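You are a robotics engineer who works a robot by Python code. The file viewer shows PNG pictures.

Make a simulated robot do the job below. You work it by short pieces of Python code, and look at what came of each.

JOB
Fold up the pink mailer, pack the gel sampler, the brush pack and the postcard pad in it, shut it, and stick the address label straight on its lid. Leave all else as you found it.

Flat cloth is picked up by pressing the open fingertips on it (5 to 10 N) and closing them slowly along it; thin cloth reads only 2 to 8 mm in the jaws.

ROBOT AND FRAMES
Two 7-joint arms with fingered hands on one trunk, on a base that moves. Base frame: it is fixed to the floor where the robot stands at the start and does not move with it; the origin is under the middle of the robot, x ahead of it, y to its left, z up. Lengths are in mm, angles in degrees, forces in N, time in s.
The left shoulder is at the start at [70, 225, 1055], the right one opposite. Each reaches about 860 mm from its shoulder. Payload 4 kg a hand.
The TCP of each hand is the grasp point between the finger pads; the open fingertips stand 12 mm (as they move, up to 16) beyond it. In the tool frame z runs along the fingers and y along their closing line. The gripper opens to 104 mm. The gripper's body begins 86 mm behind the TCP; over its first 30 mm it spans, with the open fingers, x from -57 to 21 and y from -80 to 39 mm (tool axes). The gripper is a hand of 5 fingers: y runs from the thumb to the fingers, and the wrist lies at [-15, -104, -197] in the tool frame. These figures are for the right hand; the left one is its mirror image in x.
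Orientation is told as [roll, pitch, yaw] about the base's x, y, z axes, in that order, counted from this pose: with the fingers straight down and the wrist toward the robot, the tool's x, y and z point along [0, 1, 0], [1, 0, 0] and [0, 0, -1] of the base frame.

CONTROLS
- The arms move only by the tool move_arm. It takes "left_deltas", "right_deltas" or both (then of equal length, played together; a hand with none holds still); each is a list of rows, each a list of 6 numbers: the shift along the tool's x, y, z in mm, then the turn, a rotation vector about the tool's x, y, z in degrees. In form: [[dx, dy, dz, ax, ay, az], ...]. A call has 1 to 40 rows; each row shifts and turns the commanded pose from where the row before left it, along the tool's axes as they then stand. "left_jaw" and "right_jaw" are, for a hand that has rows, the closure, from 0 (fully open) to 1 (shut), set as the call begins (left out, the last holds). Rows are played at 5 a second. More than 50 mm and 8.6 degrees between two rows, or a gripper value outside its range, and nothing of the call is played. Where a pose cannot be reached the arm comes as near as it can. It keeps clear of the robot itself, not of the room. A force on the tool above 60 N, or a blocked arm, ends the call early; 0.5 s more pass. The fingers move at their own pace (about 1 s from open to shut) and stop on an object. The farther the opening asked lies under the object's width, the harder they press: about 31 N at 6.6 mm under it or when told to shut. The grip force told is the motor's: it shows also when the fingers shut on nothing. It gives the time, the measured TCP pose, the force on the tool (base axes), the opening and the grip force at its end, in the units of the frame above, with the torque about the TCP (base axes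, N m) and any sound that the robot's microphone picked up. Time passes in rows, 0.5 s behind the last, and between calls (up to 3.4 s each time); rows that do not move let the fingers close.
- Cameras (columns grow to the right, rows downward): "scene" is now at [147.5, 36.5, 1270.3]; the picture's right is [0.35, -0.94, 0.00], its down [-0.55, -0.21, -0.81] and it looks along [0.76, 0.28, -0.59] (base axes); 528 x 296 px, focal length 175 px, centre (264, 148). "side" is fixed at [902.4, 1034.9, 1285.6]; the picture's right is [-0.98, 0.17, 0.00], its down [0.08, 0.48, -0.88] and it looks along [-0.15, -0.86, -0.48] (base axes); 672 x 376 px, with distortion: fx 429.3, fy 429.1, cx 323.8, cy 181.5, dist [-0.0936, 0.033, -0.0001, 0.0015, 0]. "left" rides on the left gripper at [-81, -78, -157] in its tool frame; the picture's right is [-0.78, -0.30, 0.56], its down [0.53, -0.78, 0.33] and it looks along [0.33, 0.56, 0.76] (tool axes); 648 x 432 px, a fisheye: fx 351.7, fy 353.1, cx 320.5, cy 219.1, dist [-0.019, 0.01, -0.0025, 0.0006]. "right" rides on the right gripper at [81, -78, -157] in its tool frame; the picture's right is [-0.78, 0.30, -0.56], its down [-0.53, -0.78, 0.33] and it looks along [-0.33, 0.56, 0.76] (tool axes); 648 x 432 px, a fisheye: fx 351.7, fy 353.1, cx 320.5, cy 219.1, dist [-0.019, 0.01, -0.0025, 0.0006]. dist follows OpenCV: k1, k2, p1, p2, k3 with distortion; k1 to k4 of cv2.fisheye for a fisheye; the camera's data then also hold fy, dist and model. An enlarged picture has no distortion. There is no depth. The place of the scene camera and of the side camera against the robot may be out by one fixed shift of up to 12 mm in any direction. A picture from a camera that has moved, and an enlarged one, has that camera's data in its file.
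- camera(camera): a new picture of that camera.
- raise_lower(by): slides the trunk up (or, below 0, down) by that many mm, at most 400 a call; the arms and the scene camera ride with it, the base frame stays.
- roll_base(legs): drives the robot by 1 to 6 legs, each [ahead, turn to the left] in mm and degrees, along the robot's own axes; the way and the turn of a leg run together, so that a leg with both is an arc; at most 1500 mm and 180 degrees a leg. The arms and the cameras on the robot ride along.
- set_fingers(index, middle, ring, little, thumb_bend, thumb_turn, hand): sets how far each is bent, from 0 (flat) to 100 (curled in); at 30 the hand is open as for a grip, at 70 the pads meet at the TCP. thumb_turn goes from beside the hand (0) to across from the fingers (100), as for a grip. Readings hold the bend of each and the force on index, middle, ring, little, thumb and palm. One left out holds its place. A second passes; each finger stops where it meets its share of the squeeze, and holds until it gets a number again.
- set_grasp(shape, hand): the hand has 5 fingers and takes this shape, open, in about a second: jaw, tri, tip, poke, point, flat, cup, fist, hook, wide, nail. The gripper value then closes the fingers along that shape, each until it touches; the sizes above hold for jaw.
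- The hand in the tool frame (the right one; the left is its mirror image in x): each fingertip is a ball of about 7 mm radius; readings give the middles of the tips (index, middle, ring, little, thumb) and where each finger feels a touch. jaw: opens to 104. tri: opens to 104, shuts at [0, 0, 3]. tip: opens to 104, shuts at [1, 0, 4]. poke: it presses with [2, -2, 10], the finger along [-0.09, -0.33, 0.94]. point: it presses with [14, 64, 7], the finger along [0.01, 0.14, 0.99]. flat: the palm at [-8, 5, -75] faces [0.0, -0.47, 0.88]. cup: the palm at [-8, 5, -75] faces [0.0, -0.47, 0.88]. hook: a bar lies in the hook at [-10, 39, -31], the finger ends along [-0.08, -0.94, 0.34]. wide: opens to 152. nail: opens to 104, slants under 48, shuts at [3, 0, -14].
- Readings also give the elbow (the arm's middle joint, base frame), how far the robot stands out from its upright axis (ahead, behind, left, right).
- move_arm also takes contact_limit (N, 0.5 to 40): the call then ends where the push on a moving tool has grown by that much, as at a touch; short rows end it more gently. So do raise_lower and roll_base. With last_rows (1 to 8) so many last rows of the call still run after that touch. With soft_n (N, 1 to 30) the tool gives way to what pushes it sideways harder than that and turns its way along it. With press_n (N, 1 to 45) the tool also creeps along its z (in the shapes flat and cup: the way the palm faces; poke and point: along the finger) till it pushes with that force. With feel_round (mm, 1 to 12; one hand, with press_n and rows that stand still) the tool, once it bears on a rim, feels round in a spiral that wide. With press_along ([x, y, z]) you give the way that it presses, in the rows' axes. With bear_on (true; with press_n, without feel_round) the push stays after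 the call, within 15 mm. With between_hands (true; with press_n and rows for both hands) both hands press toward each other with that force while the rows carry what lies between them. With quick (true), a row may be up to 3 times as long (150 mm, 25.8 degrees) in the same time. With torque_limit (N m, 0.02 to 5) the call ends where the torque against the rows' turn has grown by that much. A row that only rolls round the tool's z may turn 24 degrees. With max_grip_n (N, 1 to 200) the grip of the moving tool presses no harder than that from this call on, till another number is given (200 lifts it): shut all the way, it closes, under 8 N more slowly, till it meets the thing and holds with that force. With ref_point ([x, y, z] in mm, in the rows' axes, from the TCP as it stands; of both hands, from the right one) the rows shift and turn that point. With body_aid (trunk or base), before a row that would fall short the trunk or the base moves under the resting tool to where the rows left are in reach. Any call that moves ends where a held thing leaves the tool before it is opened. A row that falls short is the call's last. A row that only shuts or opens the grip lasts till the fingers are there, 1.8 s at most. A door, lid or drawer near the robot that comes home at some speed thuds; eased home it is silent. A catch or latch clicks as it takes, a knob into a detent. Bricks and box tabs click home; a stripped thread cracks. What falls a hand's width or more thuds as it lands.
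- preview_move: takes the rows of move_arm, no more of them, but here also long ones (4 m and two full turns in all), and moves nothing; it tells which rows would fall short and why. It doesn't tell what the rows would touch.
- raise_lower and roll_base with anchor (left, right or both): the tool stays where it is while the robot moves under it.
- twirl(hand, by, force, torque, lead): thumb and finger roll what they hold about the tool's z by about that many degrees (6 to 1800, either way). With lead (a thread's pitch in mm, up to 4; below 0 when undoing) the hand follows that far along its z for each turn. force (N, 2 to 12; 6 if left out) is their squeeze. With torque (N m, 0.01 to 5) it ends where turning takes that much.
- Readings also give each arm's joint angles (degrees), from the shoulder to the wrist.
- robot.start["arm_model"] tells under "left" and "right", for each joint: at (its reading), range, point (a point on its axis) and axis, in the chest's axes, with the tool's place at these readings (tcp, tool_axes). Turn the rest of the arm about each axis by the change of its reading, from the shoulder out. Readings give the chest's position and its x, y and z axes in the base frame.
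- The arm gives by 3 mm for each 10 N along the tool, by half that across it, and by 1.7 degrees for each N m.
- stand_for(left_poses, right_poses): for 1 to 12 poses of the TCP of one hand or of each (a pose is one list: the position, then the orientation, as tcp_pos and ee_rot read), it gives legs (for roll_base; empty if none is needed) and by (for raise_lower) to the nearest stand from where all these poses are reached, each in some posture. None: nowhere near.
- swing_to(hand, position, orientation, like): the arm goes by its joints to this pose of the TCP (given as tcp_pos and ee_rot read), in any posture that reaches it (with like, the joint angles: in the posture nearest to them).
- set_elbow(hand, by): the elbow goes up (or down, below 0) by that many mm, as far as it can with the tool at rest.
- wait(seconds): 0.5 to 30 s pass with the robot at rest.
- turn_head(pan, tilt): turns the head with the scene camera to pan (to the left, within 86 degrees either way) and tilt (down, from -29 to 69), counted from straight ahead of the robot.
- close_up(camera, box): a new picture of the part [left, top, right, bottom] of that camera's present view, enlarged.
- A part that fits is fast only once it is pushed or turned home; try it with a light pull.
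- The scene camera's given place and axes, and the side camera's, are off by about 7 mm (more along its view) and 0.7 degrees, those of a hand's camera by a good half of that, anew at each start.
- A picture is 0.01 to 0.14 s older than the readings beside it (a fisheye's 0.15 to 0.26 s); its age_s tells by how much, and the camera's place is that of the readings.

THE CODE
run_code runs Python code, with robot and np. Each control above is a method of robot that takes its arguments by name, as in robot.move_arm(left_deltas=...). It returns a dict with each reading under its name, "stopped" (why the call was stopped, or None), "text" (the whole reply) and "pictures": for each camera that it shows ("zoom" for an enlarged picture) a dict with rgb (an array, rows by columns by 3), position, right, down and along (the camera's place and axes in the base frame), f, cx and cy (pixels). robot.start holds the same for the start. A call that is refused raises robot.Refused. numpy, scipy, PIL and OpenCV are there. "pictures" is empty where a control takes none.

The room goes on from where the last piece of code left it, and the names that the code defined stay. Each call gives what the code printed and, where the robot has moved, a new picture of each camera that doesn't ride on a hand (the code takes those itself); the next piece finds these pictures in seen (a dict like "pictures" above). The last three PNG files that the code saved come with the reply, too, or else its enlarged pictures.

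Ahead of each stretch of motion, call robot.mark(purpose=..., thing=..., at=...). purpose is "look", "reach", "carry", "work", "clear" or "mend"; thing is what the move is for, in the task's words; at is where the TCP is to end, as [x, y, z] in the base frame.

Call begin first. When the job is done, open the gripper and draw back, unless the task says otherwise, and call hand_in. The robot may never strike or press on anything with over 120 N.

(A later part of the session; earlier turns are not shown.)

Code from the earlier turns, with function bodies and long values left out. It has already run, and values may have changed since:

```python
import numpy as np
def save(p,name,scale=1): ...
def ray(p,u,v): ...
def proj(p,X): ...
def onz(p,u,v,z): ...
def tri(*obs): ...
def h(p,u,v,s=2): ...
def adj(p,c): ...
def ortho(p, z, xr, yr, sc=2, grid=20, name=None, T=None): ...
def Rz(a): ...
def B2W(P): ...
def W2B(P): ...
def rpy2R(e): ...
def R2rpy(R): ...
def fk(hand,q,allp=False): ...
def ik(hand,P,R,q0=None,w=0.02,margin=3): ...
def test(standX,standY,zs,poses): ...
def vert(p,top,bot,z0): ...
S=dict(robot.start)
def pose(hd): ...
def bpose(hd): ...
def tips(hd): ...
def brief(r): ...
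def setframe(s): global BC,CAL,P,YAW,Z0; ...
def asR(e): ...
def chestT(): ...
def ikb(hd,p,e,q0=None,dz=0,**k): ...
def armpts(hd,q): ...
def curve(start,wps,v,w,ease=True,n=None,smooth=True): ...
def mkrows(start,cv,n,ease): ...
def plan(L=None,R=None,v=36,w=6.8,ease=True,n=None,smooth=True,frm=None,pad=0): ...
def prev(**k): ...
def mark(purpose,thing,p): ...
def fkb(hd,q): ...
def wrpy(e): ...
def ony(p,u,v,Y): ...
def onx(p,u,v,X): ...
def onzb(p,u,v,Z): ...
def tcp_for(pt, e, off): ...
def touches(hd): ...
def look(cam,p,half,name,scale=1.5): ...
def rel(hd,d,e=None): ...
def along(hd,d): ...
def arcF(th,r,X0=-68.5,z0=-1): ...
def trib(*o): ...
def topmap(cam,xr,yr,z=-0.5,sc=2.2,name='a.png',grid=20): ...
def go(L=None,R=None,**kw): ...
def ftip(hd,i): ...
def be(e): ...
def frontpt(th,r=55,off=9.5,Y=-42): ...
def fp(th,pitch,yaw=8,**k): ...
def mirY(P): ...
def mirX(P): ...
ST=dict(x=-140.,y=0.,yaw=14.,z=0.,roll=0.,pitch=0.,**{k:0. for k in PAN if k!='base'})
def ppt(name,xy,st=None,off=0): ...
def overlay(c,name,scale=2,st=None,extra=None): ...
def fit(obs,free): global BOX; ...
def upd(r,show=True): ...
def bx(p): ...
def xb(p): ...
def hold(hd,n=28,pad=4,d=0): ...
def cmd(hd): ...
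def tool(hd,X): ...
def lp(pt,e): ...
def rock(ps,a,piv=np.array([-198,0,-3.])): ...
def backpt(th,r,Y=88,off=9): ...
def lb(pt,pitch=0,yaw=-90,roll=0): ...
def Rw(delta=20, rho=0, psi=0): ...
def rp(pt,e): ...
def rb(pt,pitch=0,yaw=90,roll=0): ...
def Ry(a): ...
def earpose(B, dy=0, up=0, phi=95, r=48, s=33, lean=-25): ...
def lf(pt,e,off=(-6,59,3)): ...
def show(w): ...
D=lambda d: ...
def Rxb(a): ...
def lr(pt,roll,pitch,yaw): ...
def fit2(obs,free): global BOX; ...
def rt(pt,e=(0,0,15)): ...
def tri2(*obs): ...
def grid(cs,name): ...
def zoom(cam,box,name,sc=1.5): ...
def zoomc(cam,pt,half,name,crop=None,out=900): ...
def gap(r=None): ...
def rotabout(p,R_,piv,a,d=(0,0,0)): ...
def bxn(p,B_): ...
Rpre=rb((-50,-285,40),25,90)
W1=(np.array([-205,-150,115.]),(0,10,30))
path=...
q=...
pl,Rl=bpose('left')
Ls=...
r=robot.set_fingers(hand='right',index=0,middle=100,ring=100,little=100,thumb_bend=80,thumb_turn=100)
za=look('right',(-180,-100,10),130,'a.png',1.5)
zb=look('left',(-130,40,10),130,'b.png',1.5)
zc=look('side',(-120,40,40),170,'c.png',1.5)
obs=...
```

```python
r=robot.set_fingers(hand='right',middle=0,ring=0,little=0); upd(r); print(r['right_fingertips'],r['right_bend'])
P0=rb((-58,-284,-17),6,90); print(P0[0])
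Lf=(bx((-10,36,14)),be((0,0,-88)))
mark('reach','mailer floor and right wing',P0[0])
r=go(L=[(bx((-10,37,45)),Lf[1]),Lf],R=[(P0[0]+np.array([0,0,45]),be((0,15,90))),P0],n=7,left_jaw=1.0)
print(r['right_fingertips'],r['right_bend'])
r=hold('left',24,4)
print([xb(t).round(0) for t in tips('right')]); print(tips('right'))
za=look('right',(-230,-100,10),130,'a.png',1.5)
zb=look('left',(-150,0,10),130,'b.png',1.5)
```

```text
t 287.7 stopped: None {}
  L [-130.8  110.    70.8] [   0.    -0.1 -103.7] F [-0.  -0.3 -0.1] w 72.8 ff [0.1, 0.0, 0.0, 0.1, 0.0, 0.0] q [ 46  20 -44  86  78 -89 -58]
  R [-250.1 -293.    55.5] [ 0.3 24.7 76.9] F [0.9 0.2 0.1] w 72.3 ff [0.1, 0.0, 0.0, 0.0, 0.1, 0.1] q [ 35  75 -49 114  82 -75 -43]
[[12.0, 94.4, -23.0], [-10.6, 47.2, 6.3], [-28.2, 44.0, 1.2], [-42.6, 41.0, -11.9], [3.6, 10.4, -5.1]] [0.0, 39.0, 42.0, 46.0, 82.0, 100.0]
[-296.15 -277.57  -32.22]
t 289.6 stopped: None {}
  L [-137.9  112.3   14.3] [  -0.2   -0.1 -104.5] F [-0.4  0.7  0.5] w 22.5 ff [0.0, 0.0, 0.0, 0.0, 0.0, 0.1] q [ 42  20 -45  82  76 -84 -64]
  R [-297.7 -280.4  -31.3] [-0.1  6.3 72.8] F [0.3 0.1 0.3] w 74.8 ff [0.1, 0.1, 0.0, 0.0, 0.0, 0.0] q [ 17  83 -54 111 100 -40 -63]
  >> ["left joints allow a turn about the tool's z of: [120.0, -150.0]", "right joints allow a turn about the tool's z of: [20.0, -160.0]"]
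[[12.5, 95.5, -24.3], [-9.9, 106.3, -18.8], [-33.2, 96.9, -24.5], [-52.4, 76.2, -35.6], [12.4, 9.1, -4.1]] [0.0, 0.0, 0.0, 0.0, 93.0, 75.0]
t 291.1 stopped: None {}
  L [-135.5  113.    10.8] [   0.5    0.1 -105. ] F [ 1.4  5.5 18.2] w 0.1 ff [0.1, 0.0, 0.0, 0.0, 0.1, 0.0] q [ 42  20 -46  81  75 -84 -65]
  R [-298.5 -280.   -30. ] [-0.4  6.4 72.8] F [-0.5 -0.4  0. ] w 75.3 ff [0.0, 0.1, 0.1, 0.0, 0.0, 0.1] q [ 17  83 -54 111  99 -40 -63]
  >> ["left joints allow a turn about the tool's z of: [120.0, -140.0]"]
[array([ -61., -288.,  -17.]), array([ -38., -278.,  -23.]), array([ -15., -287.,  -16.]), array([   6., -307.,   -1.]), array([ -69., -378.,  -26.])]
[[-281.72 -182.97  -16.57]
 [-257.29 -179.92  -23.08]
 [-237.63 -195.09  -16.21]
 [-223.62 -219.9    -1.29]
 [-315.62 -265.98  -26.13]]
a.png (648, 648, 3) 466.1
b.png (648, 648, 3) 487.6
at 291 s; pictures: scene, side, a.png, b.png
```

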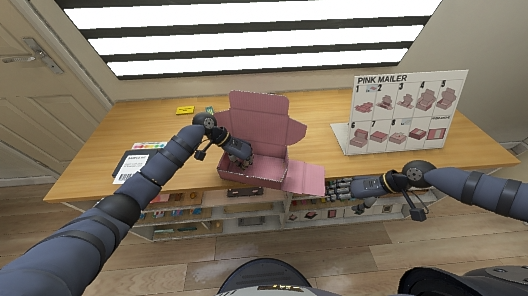

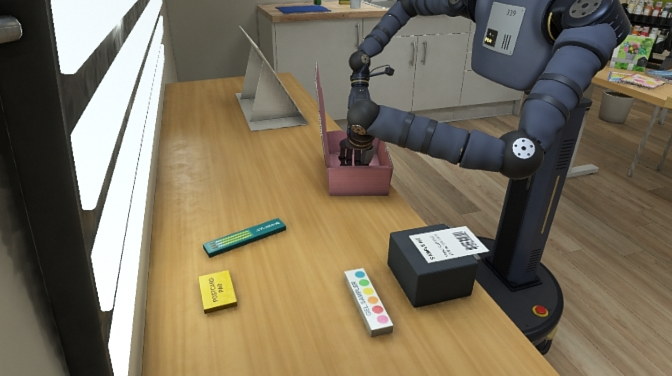

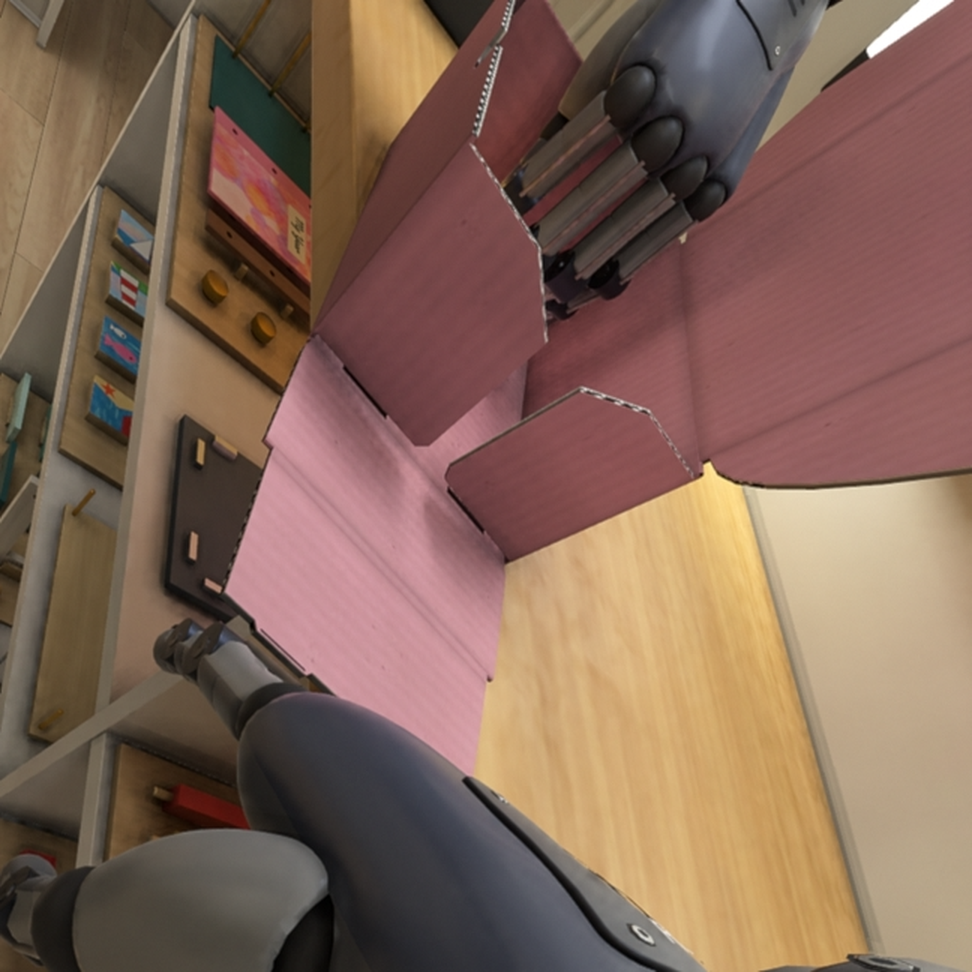

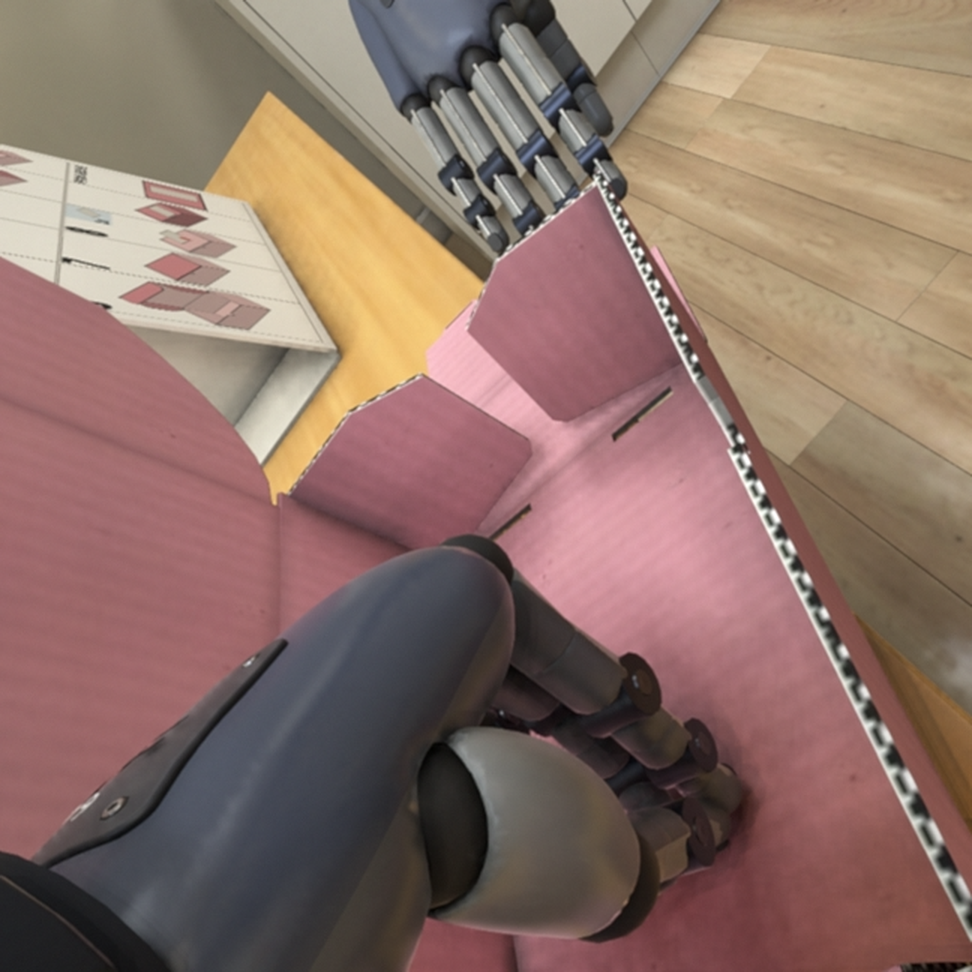

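```python
Rs=[rb((-58,-258,-13),6,90),rb((-52,-245,12),0,90),rb((-40,-222,40),-6,90),rb((-28,-188,70),-18,90),rb((-20,-150,93),-28,90),rb((-20,-124,101),-30,90)]
mark('work','mailer right side wall',Rs[-1][0])
r=go(R=Rs,n=14)
print([xb(t).round(0) for t in tips('right')])
za=look('right',bx((0,-110,60)),110,'a.png',1.5)
zb=look('left',bx((0,-110,60)),110,'b.png',1.5)
zc=look('scene',bx((0,-90,60)),150,'c.png',1.5)
```

```text
t 294.4 stopped: None {}
  L [-135.4  112.3   10.7] [   0.5   -0.1 -105. ] F [ 0.6  6.  23.1] w 0.1 ff [0.0, 0.1, 0.1, 0.0, 0.0, 0.0] q [ 42  20 -46  80  75 -84 -66]
  R [-205.6 -108.6   31. ] [  0.2 -30.6  73.1] F [-2.4 -1.3  1.3] w 78.4 ff [0.0, 2.2, 0.1, 0.1, 0.0, 0.1] q [ 18  61 -44 103 129 -39 -86]
  >> ["right joints allow a turn about the tool's z of: [30.0, -150.0]"]
[array([ -23., -125.,  101.]), array([  -1., -112.,  116.]), array([  23., -124.,  101.]), array([  44., -148.,  101.]), array([ -45., -193.,   43.])]
a.png (648, 648, 3) 617.4
b.png (648, 648, 3) 544.3
c.png (296, 528, 3) 615.2
at 294 s; pictures: scene, side, a.png, b.png, c.png
```

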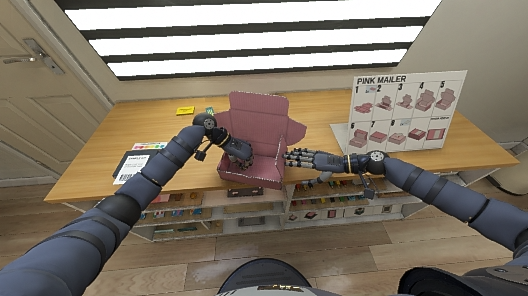

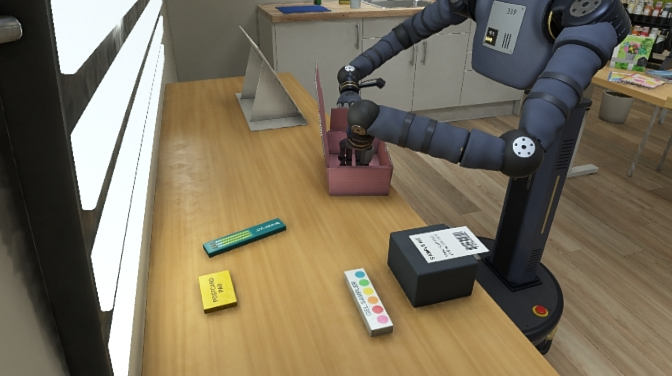

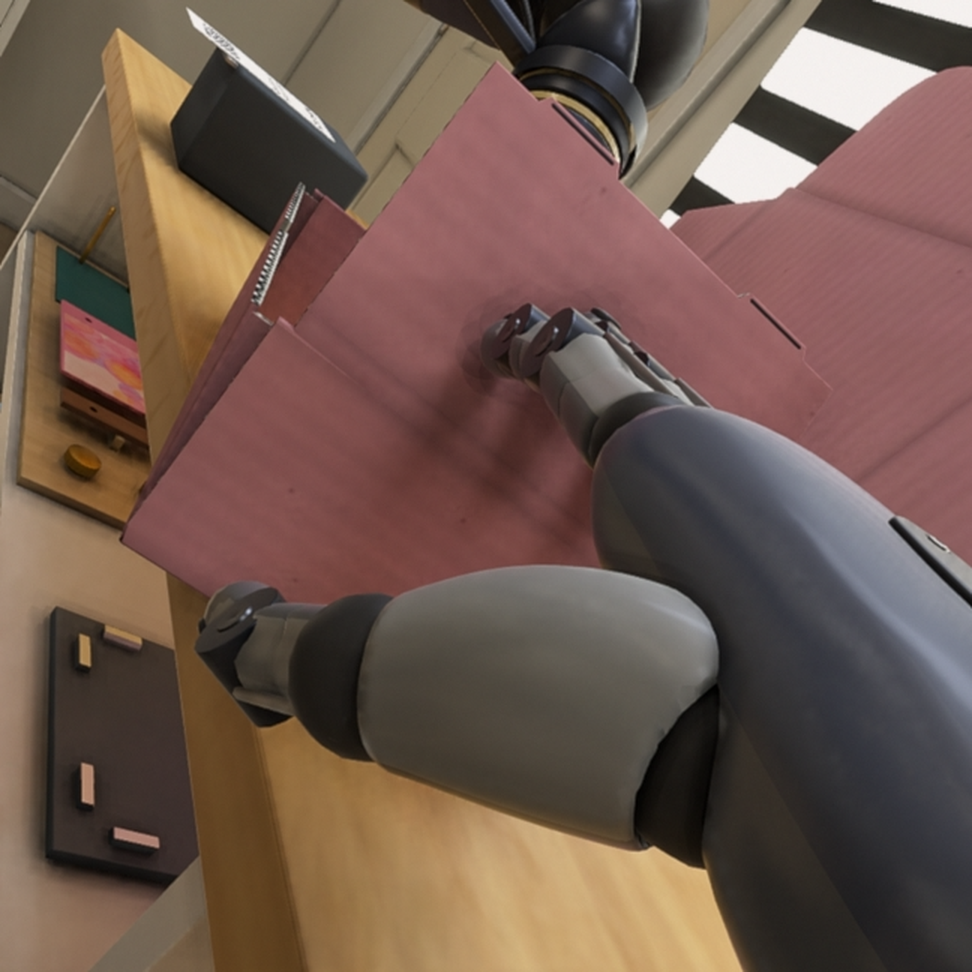

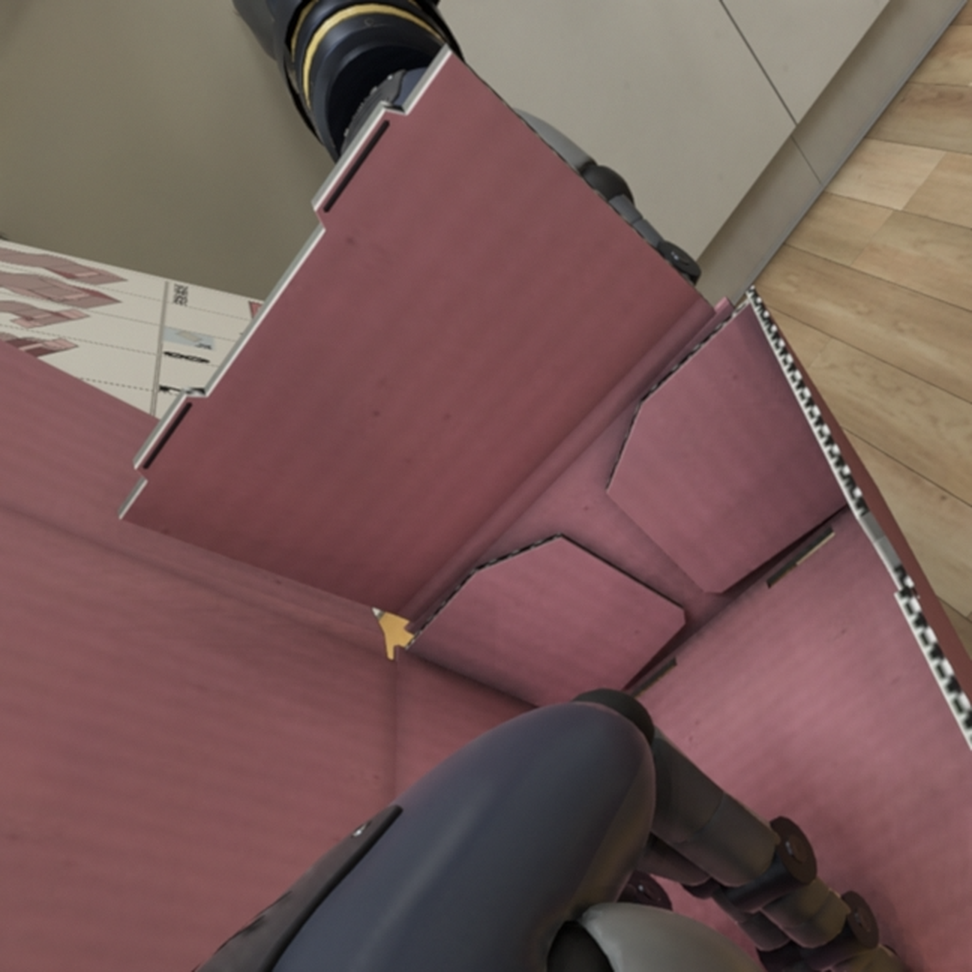

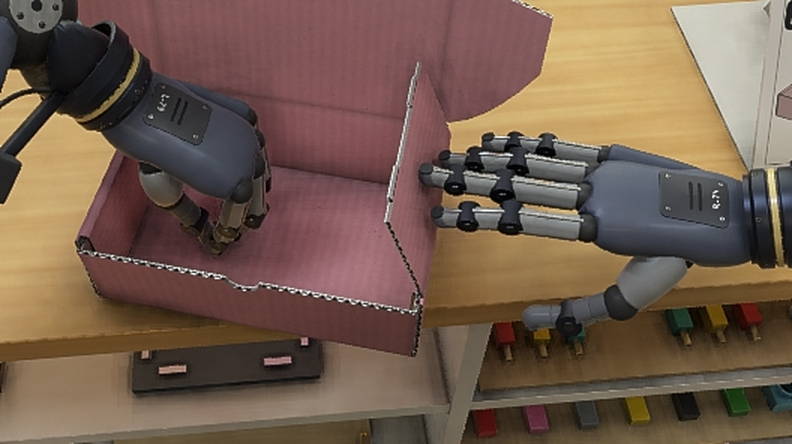

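```python
print(S['right_fingertips'],S['right_bend'])
ST.update(oR=88,sR=8,iR=8,eFR=90,eBR=90)
obs=[('oR',(-70,-111),h(za,122,540,1.5),-1.2),('oR',(-70,-186),h(za,279,318,1.5),-1.2),('iR',(-62.5,-262.5),h(za,497,63,1.5),-1.2),('iR',(62.5,-262.5),h(za,832,390,1.5),-1.2),
('F',(-142,-110),h(zb,752,288,1.5)),('iR',(-62.5,-262.5),h(zb,449,48,1.5)),('iR',(62.5,-262.5),h(zb,121,517,1.5)),('oR',(-70,-186),h(zb,728,299,1.5)),('B',(142,-110),h(zb,404,650,1.5)),
('base',(-22,-106),h(zb,769,584,1.5),1.2),('base',(-51,-106),h(zb,831,531,1.5),1.2),('base',(22,-106),h(zb,675,661,1.5),1.2)]
fit2(obs,['x','y','yaw','F','B','oR','sR'])
print('corner',tri2(h(za,279,318,1.5),h(zb,728,299,1.5)), xb(tri2(h(za,279,318,1.5),h(zb,728,299,1.5))[0]))
print([xb(t).round(0) for t in tips('right')],[xb(t).round(0) for t in tips('left')])
```

```text
[[12.5, 95.5, -24.3], [-9.3, 114.0, -30.9], [-33.2, 96.9, -24.5], [-54.0, 75.8, -37.0], [35.2, 7.7, -9.2]] [0.0, 0.0, 0.0, 0.0, 90.0, 52.0]
{'x': -137.2, 'y': 70.9, 'yaw': -17.2, 'F': 84.5, 'B': 83.9, 'oR': 90.6, 'sR': 10.0} res [1.5 1.3 1.9 1.7 0.5 1.6 2.7 1.2 2.1 1.1 2.9 1.4]
corner (array([-236.04,  -11.55,   73.39]), [1.1, 1.1]) [ -70.   -108.03   73.39]
[array([ -25., -122.,  101.]), array([  -3., -109.,  116.]), array([  21., -120.,  101.]), array([  42., -145.,  101.]), array([ -47., -190.,   43.])] [array([-16.,  38.,   7.]), array([-3., 40.,  9.]), array([17., 37., 11.]), array([32., 36., 23.]), array([-11.,  44.,   8.])]
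at 294 s; pictures: none, as the robot has not moved
```

```python
r=robot.set_fingers(hand='right',index=4,middle=6,ring=4,little=4,thumb_bend=80,thumb_turn=100); upd(r); print(r['right_fingertips'],r['right_bend'])
print([xb(t).round(0) for t in tips('right')])
```

```text
t 295.8 stopped: None {}
  L [-135.4  112.3   10.7] [   0.5   -0.1 -105. ] F [ 0.1  6.4 24. ] w 0.1 ff [0.0, 0.1, 0.1, 0.0, 0.0, 0.1] q [ 42  20 -46  80  75 -84 -66]
  R [-204.9 -108.5   33.1] [  0.1 -31.2  72.8] F [-0.6 -2.3  3.3] w 78.2 ff [0.0, 3.5, 0.1, 0.1, 0.0, 0.0] q [ 17  61 -44 103 130 -39 -86]
[[10.9, 93.1, -20.2], [-15.8, 106.4, -18.4], [-31.8, 94.8, -20.1], [-52.3, 74.4, -34.5], [44.7, 6.5, -11.5]] [2.0, 0.0, 4.0, 1.0, 87.0, 42.0]
[array([ -22., -122.,   99.]), array([   4., -110.,  104.]), array([  20., -121.,   99.]), array([  41., -146.,  101.]), array([ -56., -192.,   46.])]
at 296 s; pictures: scene, side
```

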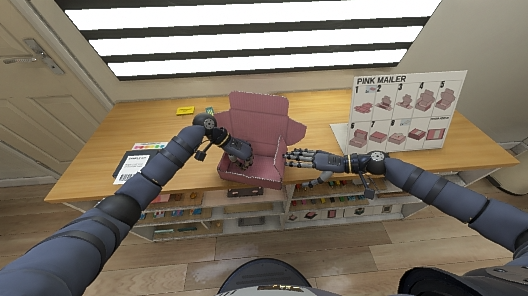

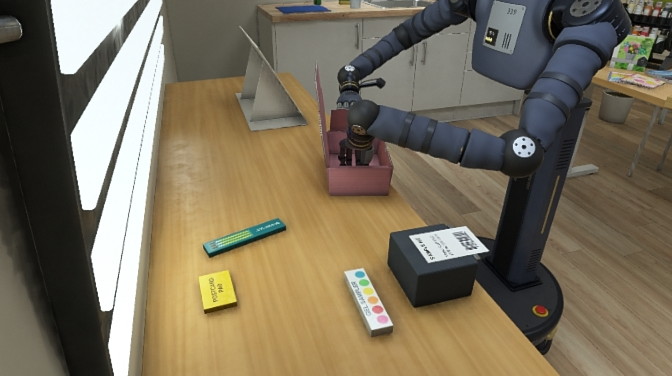

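```python
print(r['text'][-900:])
r=robot.wait(seconds=1.5); upd(r); print(r['right_fingertips'],r['right_bend'])
za=look('right',bx((-30,-150,60)),110,'a.png',1.5)
```

```text
pos: [613.8, -113.9, 796.4]
right_ee_rot: [0.1, -31.2, 80.6]
right_contact_force: [-0.3, -2.4, 3.3]
right_mean force: [-0.8, -2.4, 3.11]
right_wrist_torque: [0.45, -0.13, -0.02]
right_width: 78.2
right_grasp_force: 1.6
right_shape: fingers
right_bend: [2.0, 0.0, 4.0, 1.0, 87.0, 42.0]
right_finger forces: [0.0, 3.5, 0.1, 0.1, 0.0, 0.0]
right_fingertips: [[10.9, 93.1, -20.2], [-15.8, 106.4, -18.4], [-31.8, 94.8, -20.1], [-52.3, 74.4, -34.5], [44.7, 6.5, -11.5]]
right_touch: [-, [-16.2, 108.7, -14.5], -, -, -]
right_joint angles: [17.4, 61.1, -43.8, 102.8, 130.1, -39.3, -86.3]
right_elbow: [362.6, -482.0, 997.3]
trunk travel left (down, up): [-651.0, 289.0]
robot x, y, heading: [161.7, 2.4, 7.6]
stands out: [597.0, 270.0, 404.0, 585.0]
chest position: [157.7, 2.9, 1159.1]
chest axes: [[0.9915, 0.1301, 0.0026], [-0.1301, 0.9915, -0.0002], [-0.0027, -0.0001, 1.0]]
head pan, tilt: [-5.0, 49.9]
t 297.2 stopped: None {}
  L [-135.4  112.3   10.7] [   0.5   -0.1 -105. ] F [ 0.3  6.7 23.6] w 0.1 ff [0.0, 0.0, 0.1, 0.0, 0.1, 0.0] q [ 42  20 -46  80  75 -84 -66]
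  R [-204.9 -108.5   33.1] [  0.1 -31.2  72.8] F [-0.3 -1.8  2.9] w 80.0 ff [0.0, 3.7, 0.0, 0.0, 0.0, 0.0] q [ 17  61 -44 103 130 -39 -86]
[[10.8, 93.2, -20.0], [-15.8, 106.4, -18.4], [-31.8, 94.8, -20.1], [-52.0, 75.0, -34.7], [52.8, 8.1, -14.9]] [3.0, 0.0, 4.0, 1.0, 89.0, 35.0]
a.png (648, 648, 3) 462.5
at 297 s; pictures: scene, side, a.png
```

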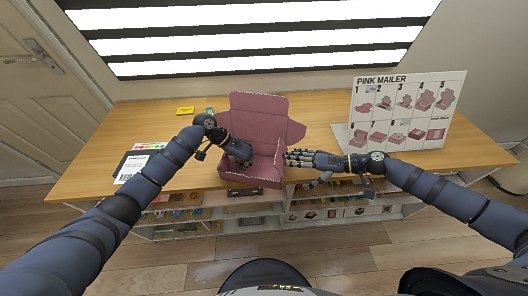

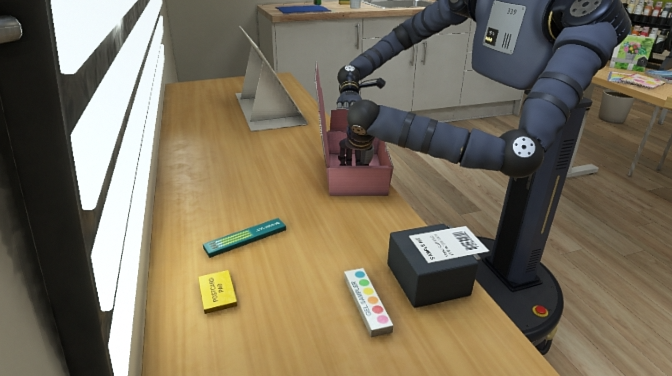

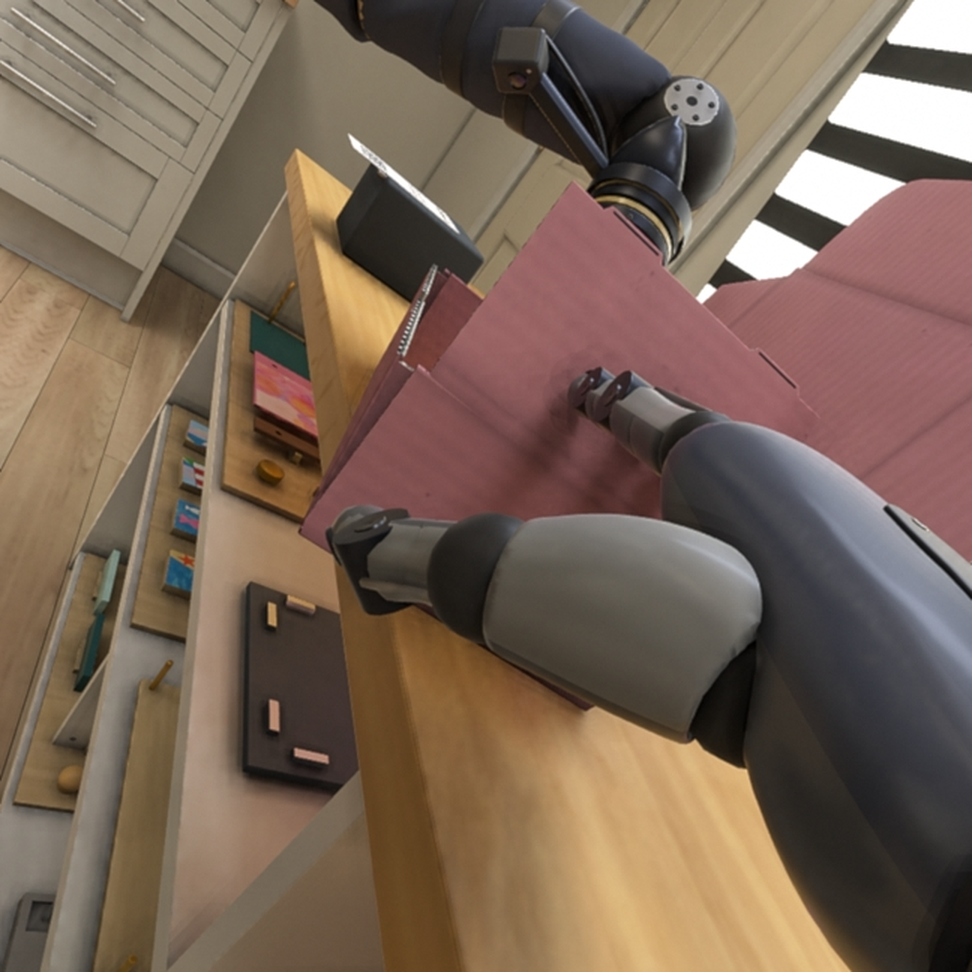

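```python
r=robot.set_fingers(hand='right',thumb_bend=66,thumb_turn=100); upd(r); print(r['right_fingertips'],r['right_bend'])
```

```text
t 298.6 stopped: None {}
  L [-135.4  112.3   10.7] [   0.5   -0.1 -105. ] F [ 1.2  6.4 22.7] w 0.1 ff [0.0, 0.0, 0.1, 0.0, 0.1, 0.1] q [ 42  20 -46  80  75 -84 -66]
  R [-204.9 -108.5   33.1] [  0.1 -31.2  72.8] F [-1.4 -2.3  3.7] w 101.9 ff [0.1, 3.6, 0.0, 0.0, 0.0, 0.0] q [ 17  61 -44 103 130 -39 -86]
[[10.8, 93.2, -20.0], [-15.8, 106.4, -18.4], [-31.8, 94.8, -20.1], [-52.0, 75.0, -34.7], [63.1, -10.4, -15.4]] [3.0, 0.0, 4.0, 1.0, 74.0, 33.0]
at 299 s; pictures: scene, side
```

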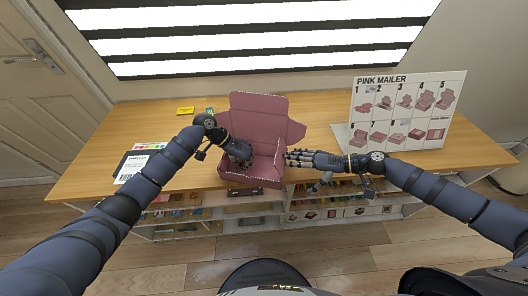

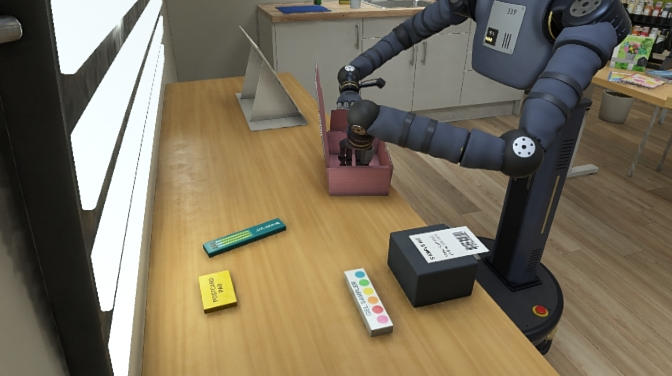

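```python
mark('mend','right thumb position',bpose('right')[0])
r=robot.set_grasp(shape='wide',hand='right'); upd(r); print(r['right_fingertips'],r['right_bend'])
print([xb(t).round(0) for t in tips('right')])
```

```text
t 299.4 stopped: None {}
  L [-135.3  112.3   10.7] [   0.5   -0.1 -105. ] F [-0.4  5.5 24.4] w 0.1 ff [0.0, 0.0, 0.0, 0.1, 0.0, 0.0] q [ 42  20 -46  80  75 -84 -66]
  R [-205.6 -108.5   31.3] [  0.3 -30.8  72.8] F [-0.6 -1.8  0. ] w 148.6 ff [0.0, 1.0, 0.0, 0.0, 0.0, 0.0] q [ 18  61 -44 103 130 -39 -86]
[[6.0, 82.1, -14.6], [-12.1, 83.0, -11.6], [-28.1, 86.3, -18.1], [-45.7, 76.6, -36.2], [3.3, -82.8, -13.4]] [14.0, 16.0, 11.0, 0.0, 0.0, 100.0]
[array([ -18., -129.,   86.]), array([  -0., -126.,   84.]), array([  16., -127.,   91.]), array([  34., -144.,  101.]), array([ -15., -270.,    0.])]
at 300 s; pictures: scene, side
```

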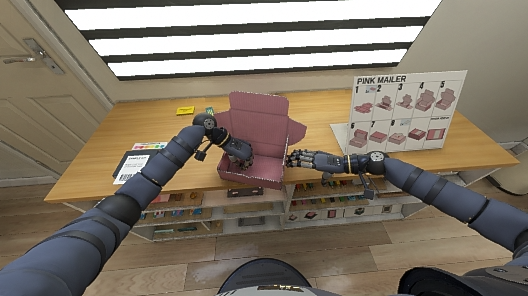

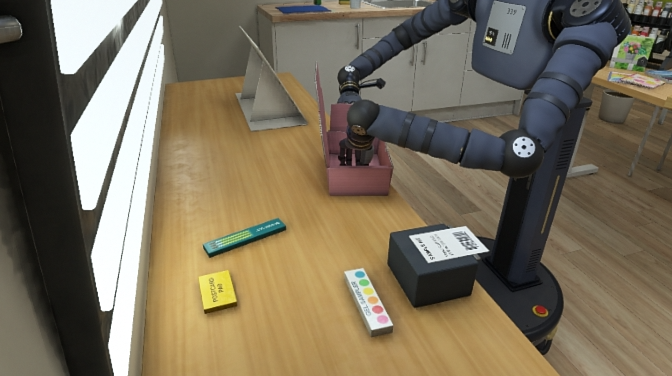

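```python
r=robot.set_fingers(hand='right',thumb_bend=76); upd(r); print(r['right_fingertips'],r['right_bend'])
print([xb(t).round(0) for t in tips('right')])
za=look('right',bx((0,-110,60)),110,'a.png',1.5)
```

```text
t 301.2 stopped: None {}
  L [-135.3  112.3   10.7] [   0.5   -0.1 -105. ] F [-0.8  6.6 23.9] w 0.1 ff [0.1, 0.0, 0.0, 0.0, 0.0, 0.0] q [ 42  20 -46  80  75 -84 -66]
  R [-203.8 -107.6   30.2] [  0.  -30.5  72.9] F [ 0.  -1.4 -0.3] w 83.6 ff [1.0, 0.1, 0.0, 0.0, 0.0, 0.0] q [ 18  61 -44 102 129 -39 -86]
[[6.0, 82.1, -14.6], [-9.2, 82.9, -13.9], [-27.9, 84.2, -16.6], [-45.7, 78.4, -38.0], [-9.5, -13.3, 4.3]] [14.0, 16.0, 12.0, 0.0, 82.0, 100.0]
[array([ -17., -127.,   84.]), array([  -2., -126.,   84.]), array([  17., -126.,   87.]), array([  35., -142.,  103.]), array([  -1., -199.,   20.])]
a.png (648, 648, 3) 599.6
at 301 s; pictures: scene, side, a.png
```

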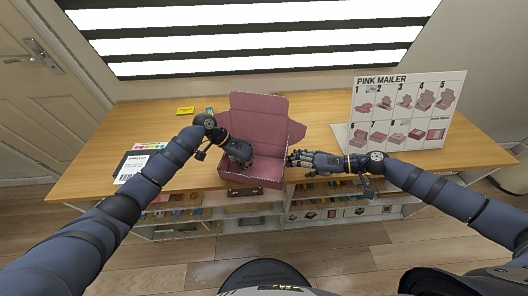

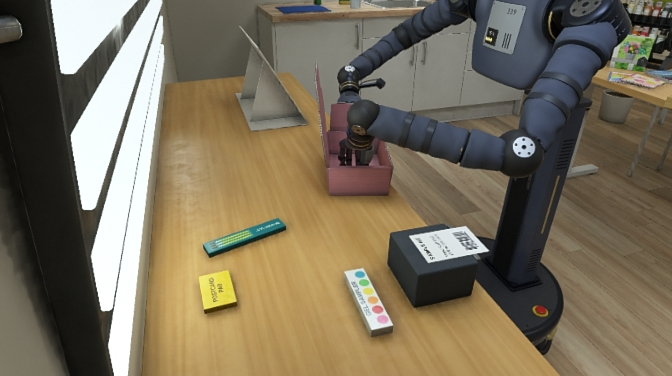

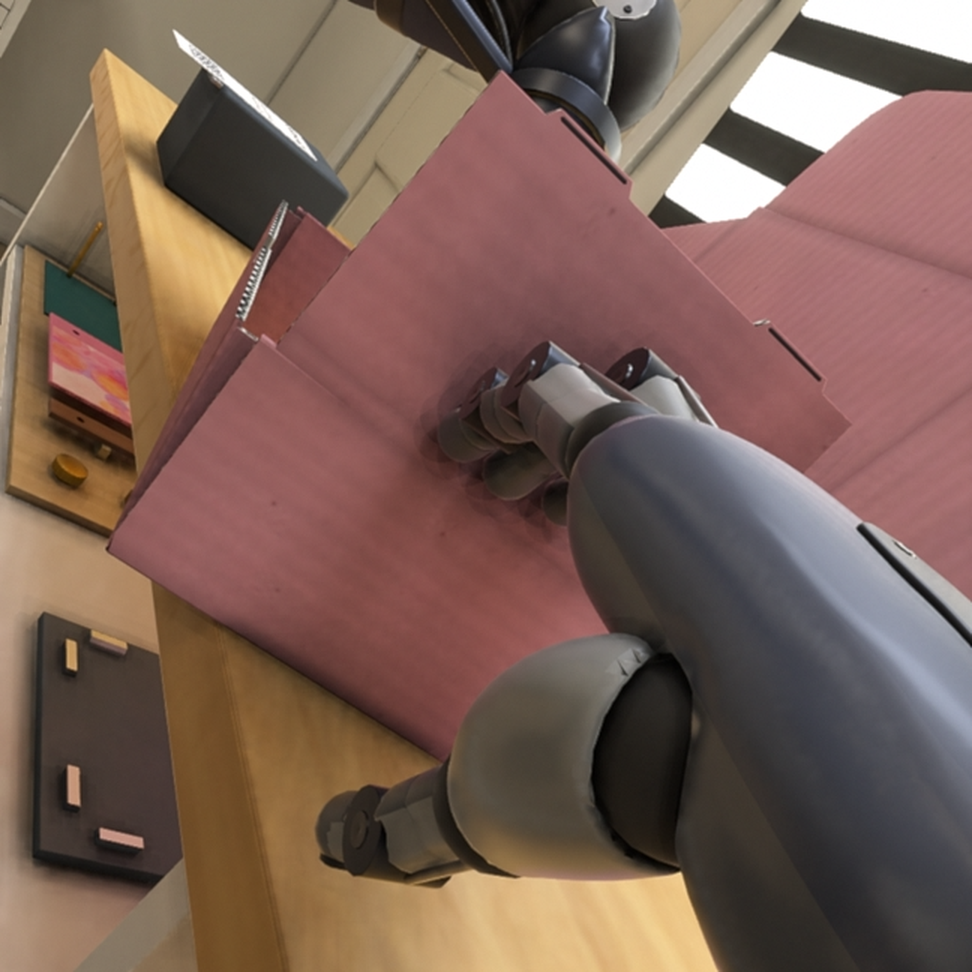

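```python
e30=be((0,-30,90))
print(xb(bpose('right')[0]))
Rs=[(bx((-10,-183,48)),e30),(bx((-10,-168,55)),e30),(bx((-10,-142,52)),e30)]
mark('work','mailer right roll-over',Rs[-1][0])
r=go(R=Rs,n=7)
print(r['right_fingertips'],r['right_bend'],r.get('right_touch'))
print([xb(t).round(0) for t in tips('right')])
za=look('right',bx((0,-110,60)),110,'a.png',1.5)
zb=look('left',bx((0,-110,60)),110,'b.png',1.5)
zc=look('scene',bx((0,-90,60)),110,'c.png',1.5)
```

```text
[ -10.81 -190.23   30.22]
t 303.0 stopped: None {}
  L [-135.3  112.3   10.7] [   0.5   -0.1 -105. ] F [ 0.1  6.7 23.6] w 0.1 ff [0.1, 0.0, 0.0, 0.0, 0.1, 0.0] q [ 42  20 -46  81  75 -84 -66]
  R [-187.5  -63.6   50.5] [  0.1 -30.1  72.8] F [-1.1 -2.4 -0.1] w 83.7 ff [0.1, 1.9, 0.1, 0.0, 0.0, 0.0] q [ 28  58 -52 106 120 -35 -73]
  >> ["right joints allow a turn about the tool's z of: [20.0, -160.0]"]
[[6.0, 82.1, -14.6], [-9.2, 82.9, -13.9], [-27.9, 84.2, -16.6], [-45.7, 78.4, -38.0], [-10.4, -13.2, 4.4]] [14.0, 16.0, 12.0, 0.0, 83.0, 100.0] [None, [-10.1, 86.8, -6.5], None, None, None]
[array([-14., -80., 104.]), array([  1., -79., 104.]), array([ 20., -79., 107.]), array([ 37., -95., 123.]), array([   2., -153.,   40.])]
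a.png (648, 648, 3) 486.2
b.png (648, 648, 3) 549.8
c.png (296, 528, 3) 838.6
at 303 s; pictures: scene, side, a.png, b.png, c.png
```

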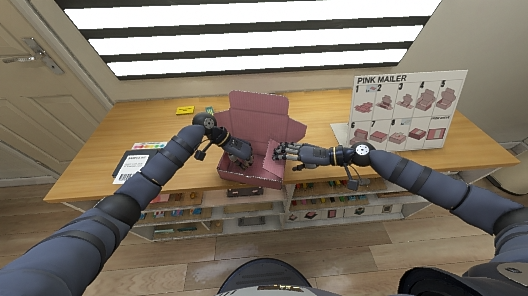

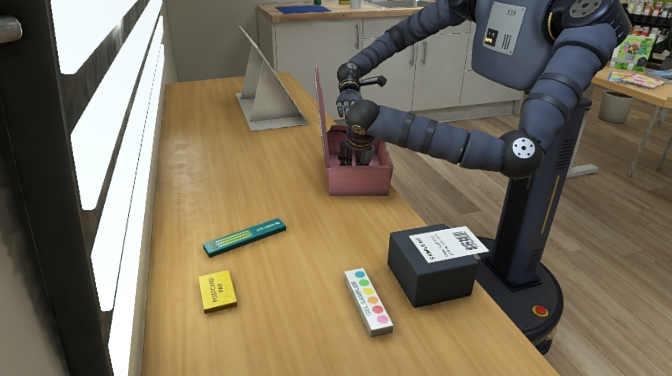

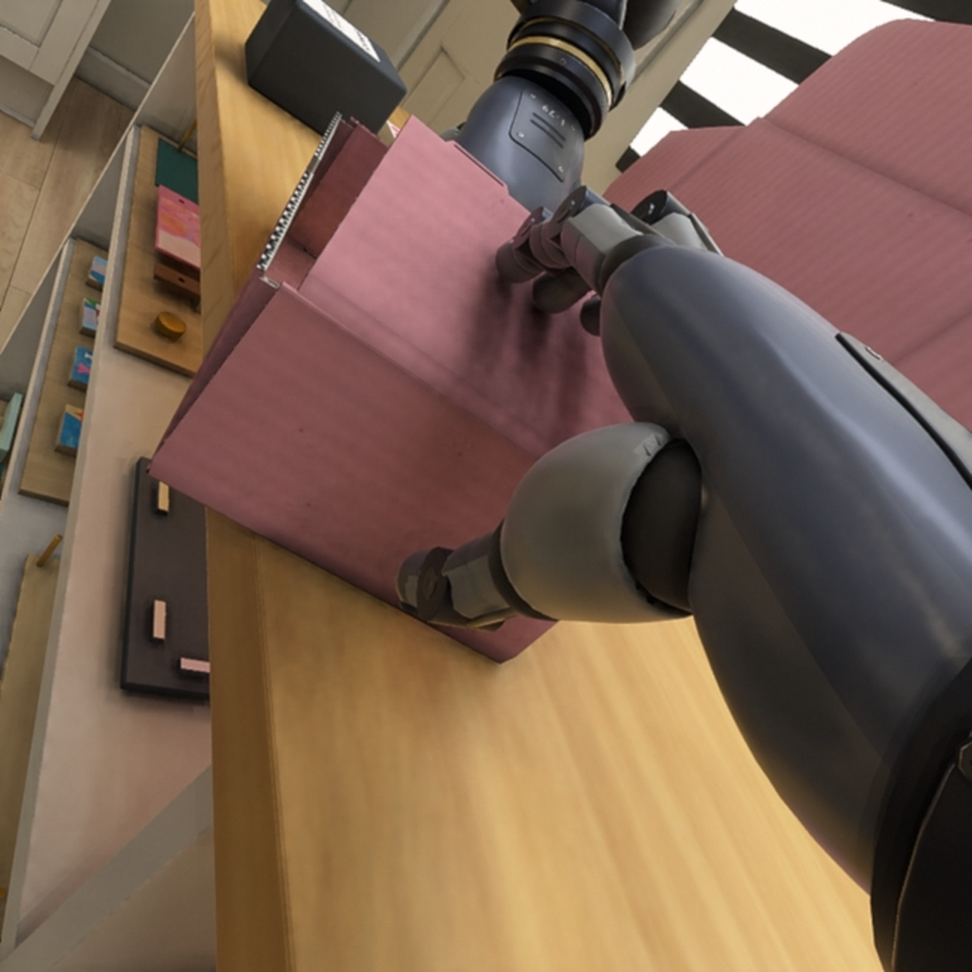

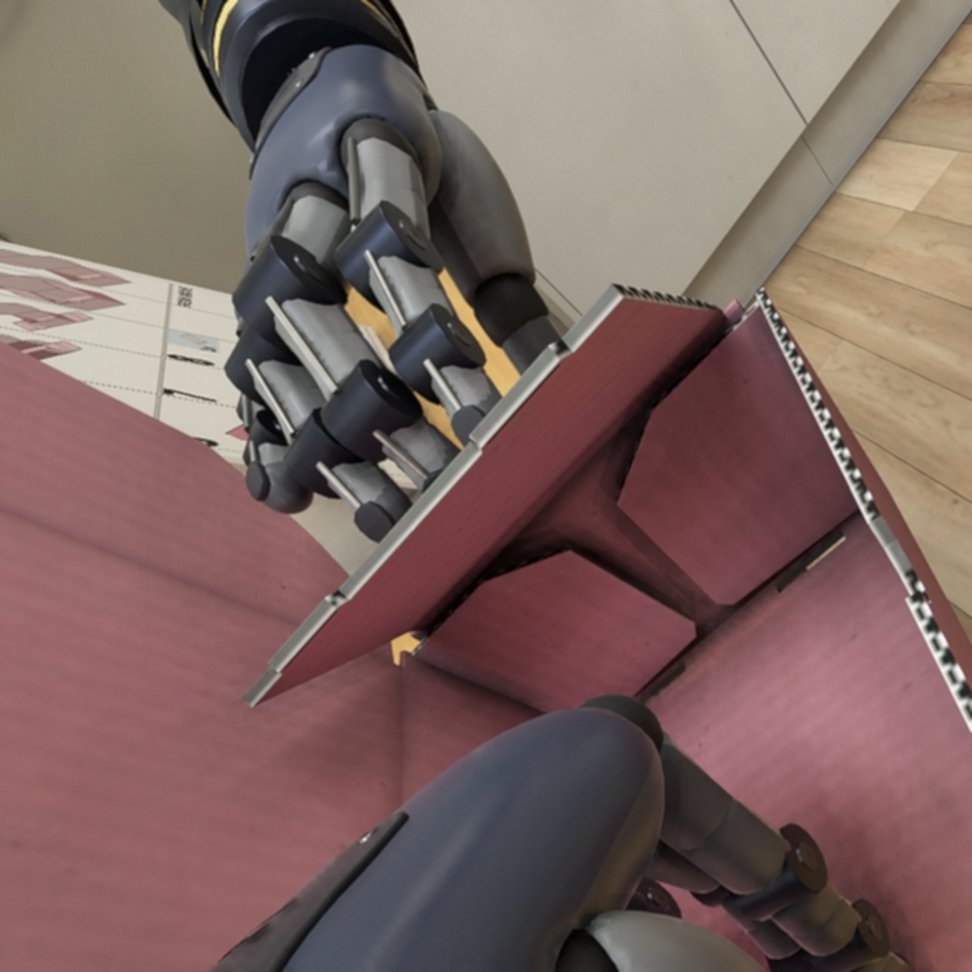

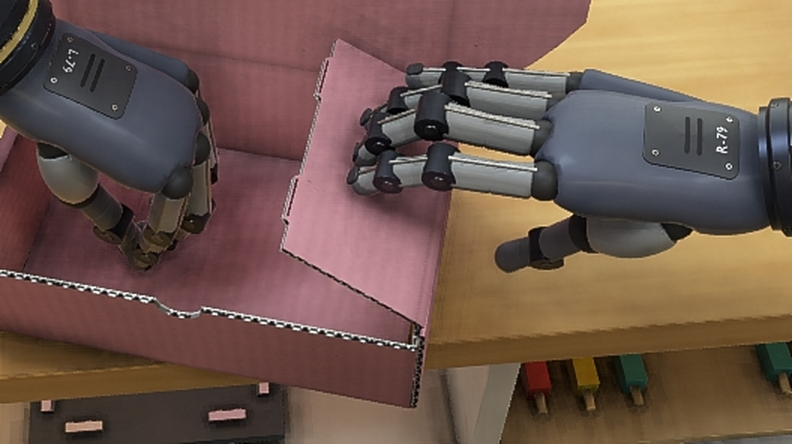

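```python
TH=np.array([-10.4,-13.2,4.4])
def th(pt,pitch): 
    R_=be((0,pitch,90)); return (tcp_for(bx(pt),R_,TH),R_)
mark('work','mailer right roll-over',th((2,-117,41),-26)[0])
r=go(R=[th((2,-127,41),-26)],n=3)
r=go(R=[th((2,-112,41),-26)],n=5,ease=False,contact_limit=5)
print(r['right_fingertips'],r['right_bend'],r.get('right_touch'))
print([xb(t).round(0) for t in tips('right')])
za=look('right',bx((-50,-110,60)),60,'a.png',1.5)
zb=look('left',bx((0,-110,60)),110,'b.png',1.5)
zc=look('scene',bx((0,-90,60)),110,'c.png',1.5)
```

```text
t 304.1 stopped: None {}
  L [-135.3  112.2   10.7] [   0.5   -0.1 -105. ] F [ 0.6  6.5 22.9] w 0.1 ff [0.0, 0.0, 0.0, 0.1, 0.0, 0.0] q [ 42  20 -46  81  75 -84 -66]
  R [-180.   -37.6   53.2] [ -0.3 -26.1  72.7] F [-0.2 -1.1  0. ] w 83.4 ff [0.3, 1.0, 0.0, 0.0, 0.0, 0.0] q [ 35  56 -59 107 108 -32 -58]
  >> ["right joints allow a turn about the tool's z of: [10.0, -170.0]"]
t 305.5 stopped: stopped in row 4 (right hand): the force on the tool changed by as much as was asked; the commanded pose now lies on the row's line, as far along as the tool got {}
  L [-135.3  112.2   10.7] [   0.5   -0.1 -105. ] F [-0.1  5.9 24.1] w 0.1 ff [0.0, 0.1, 0.1, 0.1, 0.1, 0.1] q [ 42  20 -46  81  75 -84 -66]
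  R [-178.1  -33.4   51.5] [ -0.1 -25.5  72.6] F [-0.6 -2.3  0.4] w 86.3 ff [0.3, 1.0, 0.0, 0.0, 2.2, 0.0] q [ 36  55 -60 107 106 -32 -56]
  >> ["right joints allow a turn about the tool's z of: [10.0, -170.0]", "stopped in row 4 (right hand): the force on the tool changed by as much as was asked; the commanded pose now lies on the row's line, as far along as the tool got"]
[[5.6, 83.1, -15.1], [-10.0, 83.7, -14.0], [-27.9, 84.2, -16.6], [-45.7, 78.4, -38.0], [-9.7, -16.3, 3.9]] [14.0, 15.0, 12.0, 0.0, 84.0, 100.0] [[6.2, 80.3, -8.9], [-10.0, 81.4, -8.9], None, None, [-10.6, -9.8, 6.7]]
[array([-14., -43., 101.]), array([  2., -42., 100.]), array([ 20., -43., 103.]), array([ 38., -58., 120.]), array([   1., -125.,   41.])]
a.png (648, 648, 3) 803.5
b.png (648, 648, 3) 550.0
c.png (296, 528, 3) 838.6
at 305 s; pictures: scene, side, a.png, b.png, c.png
```

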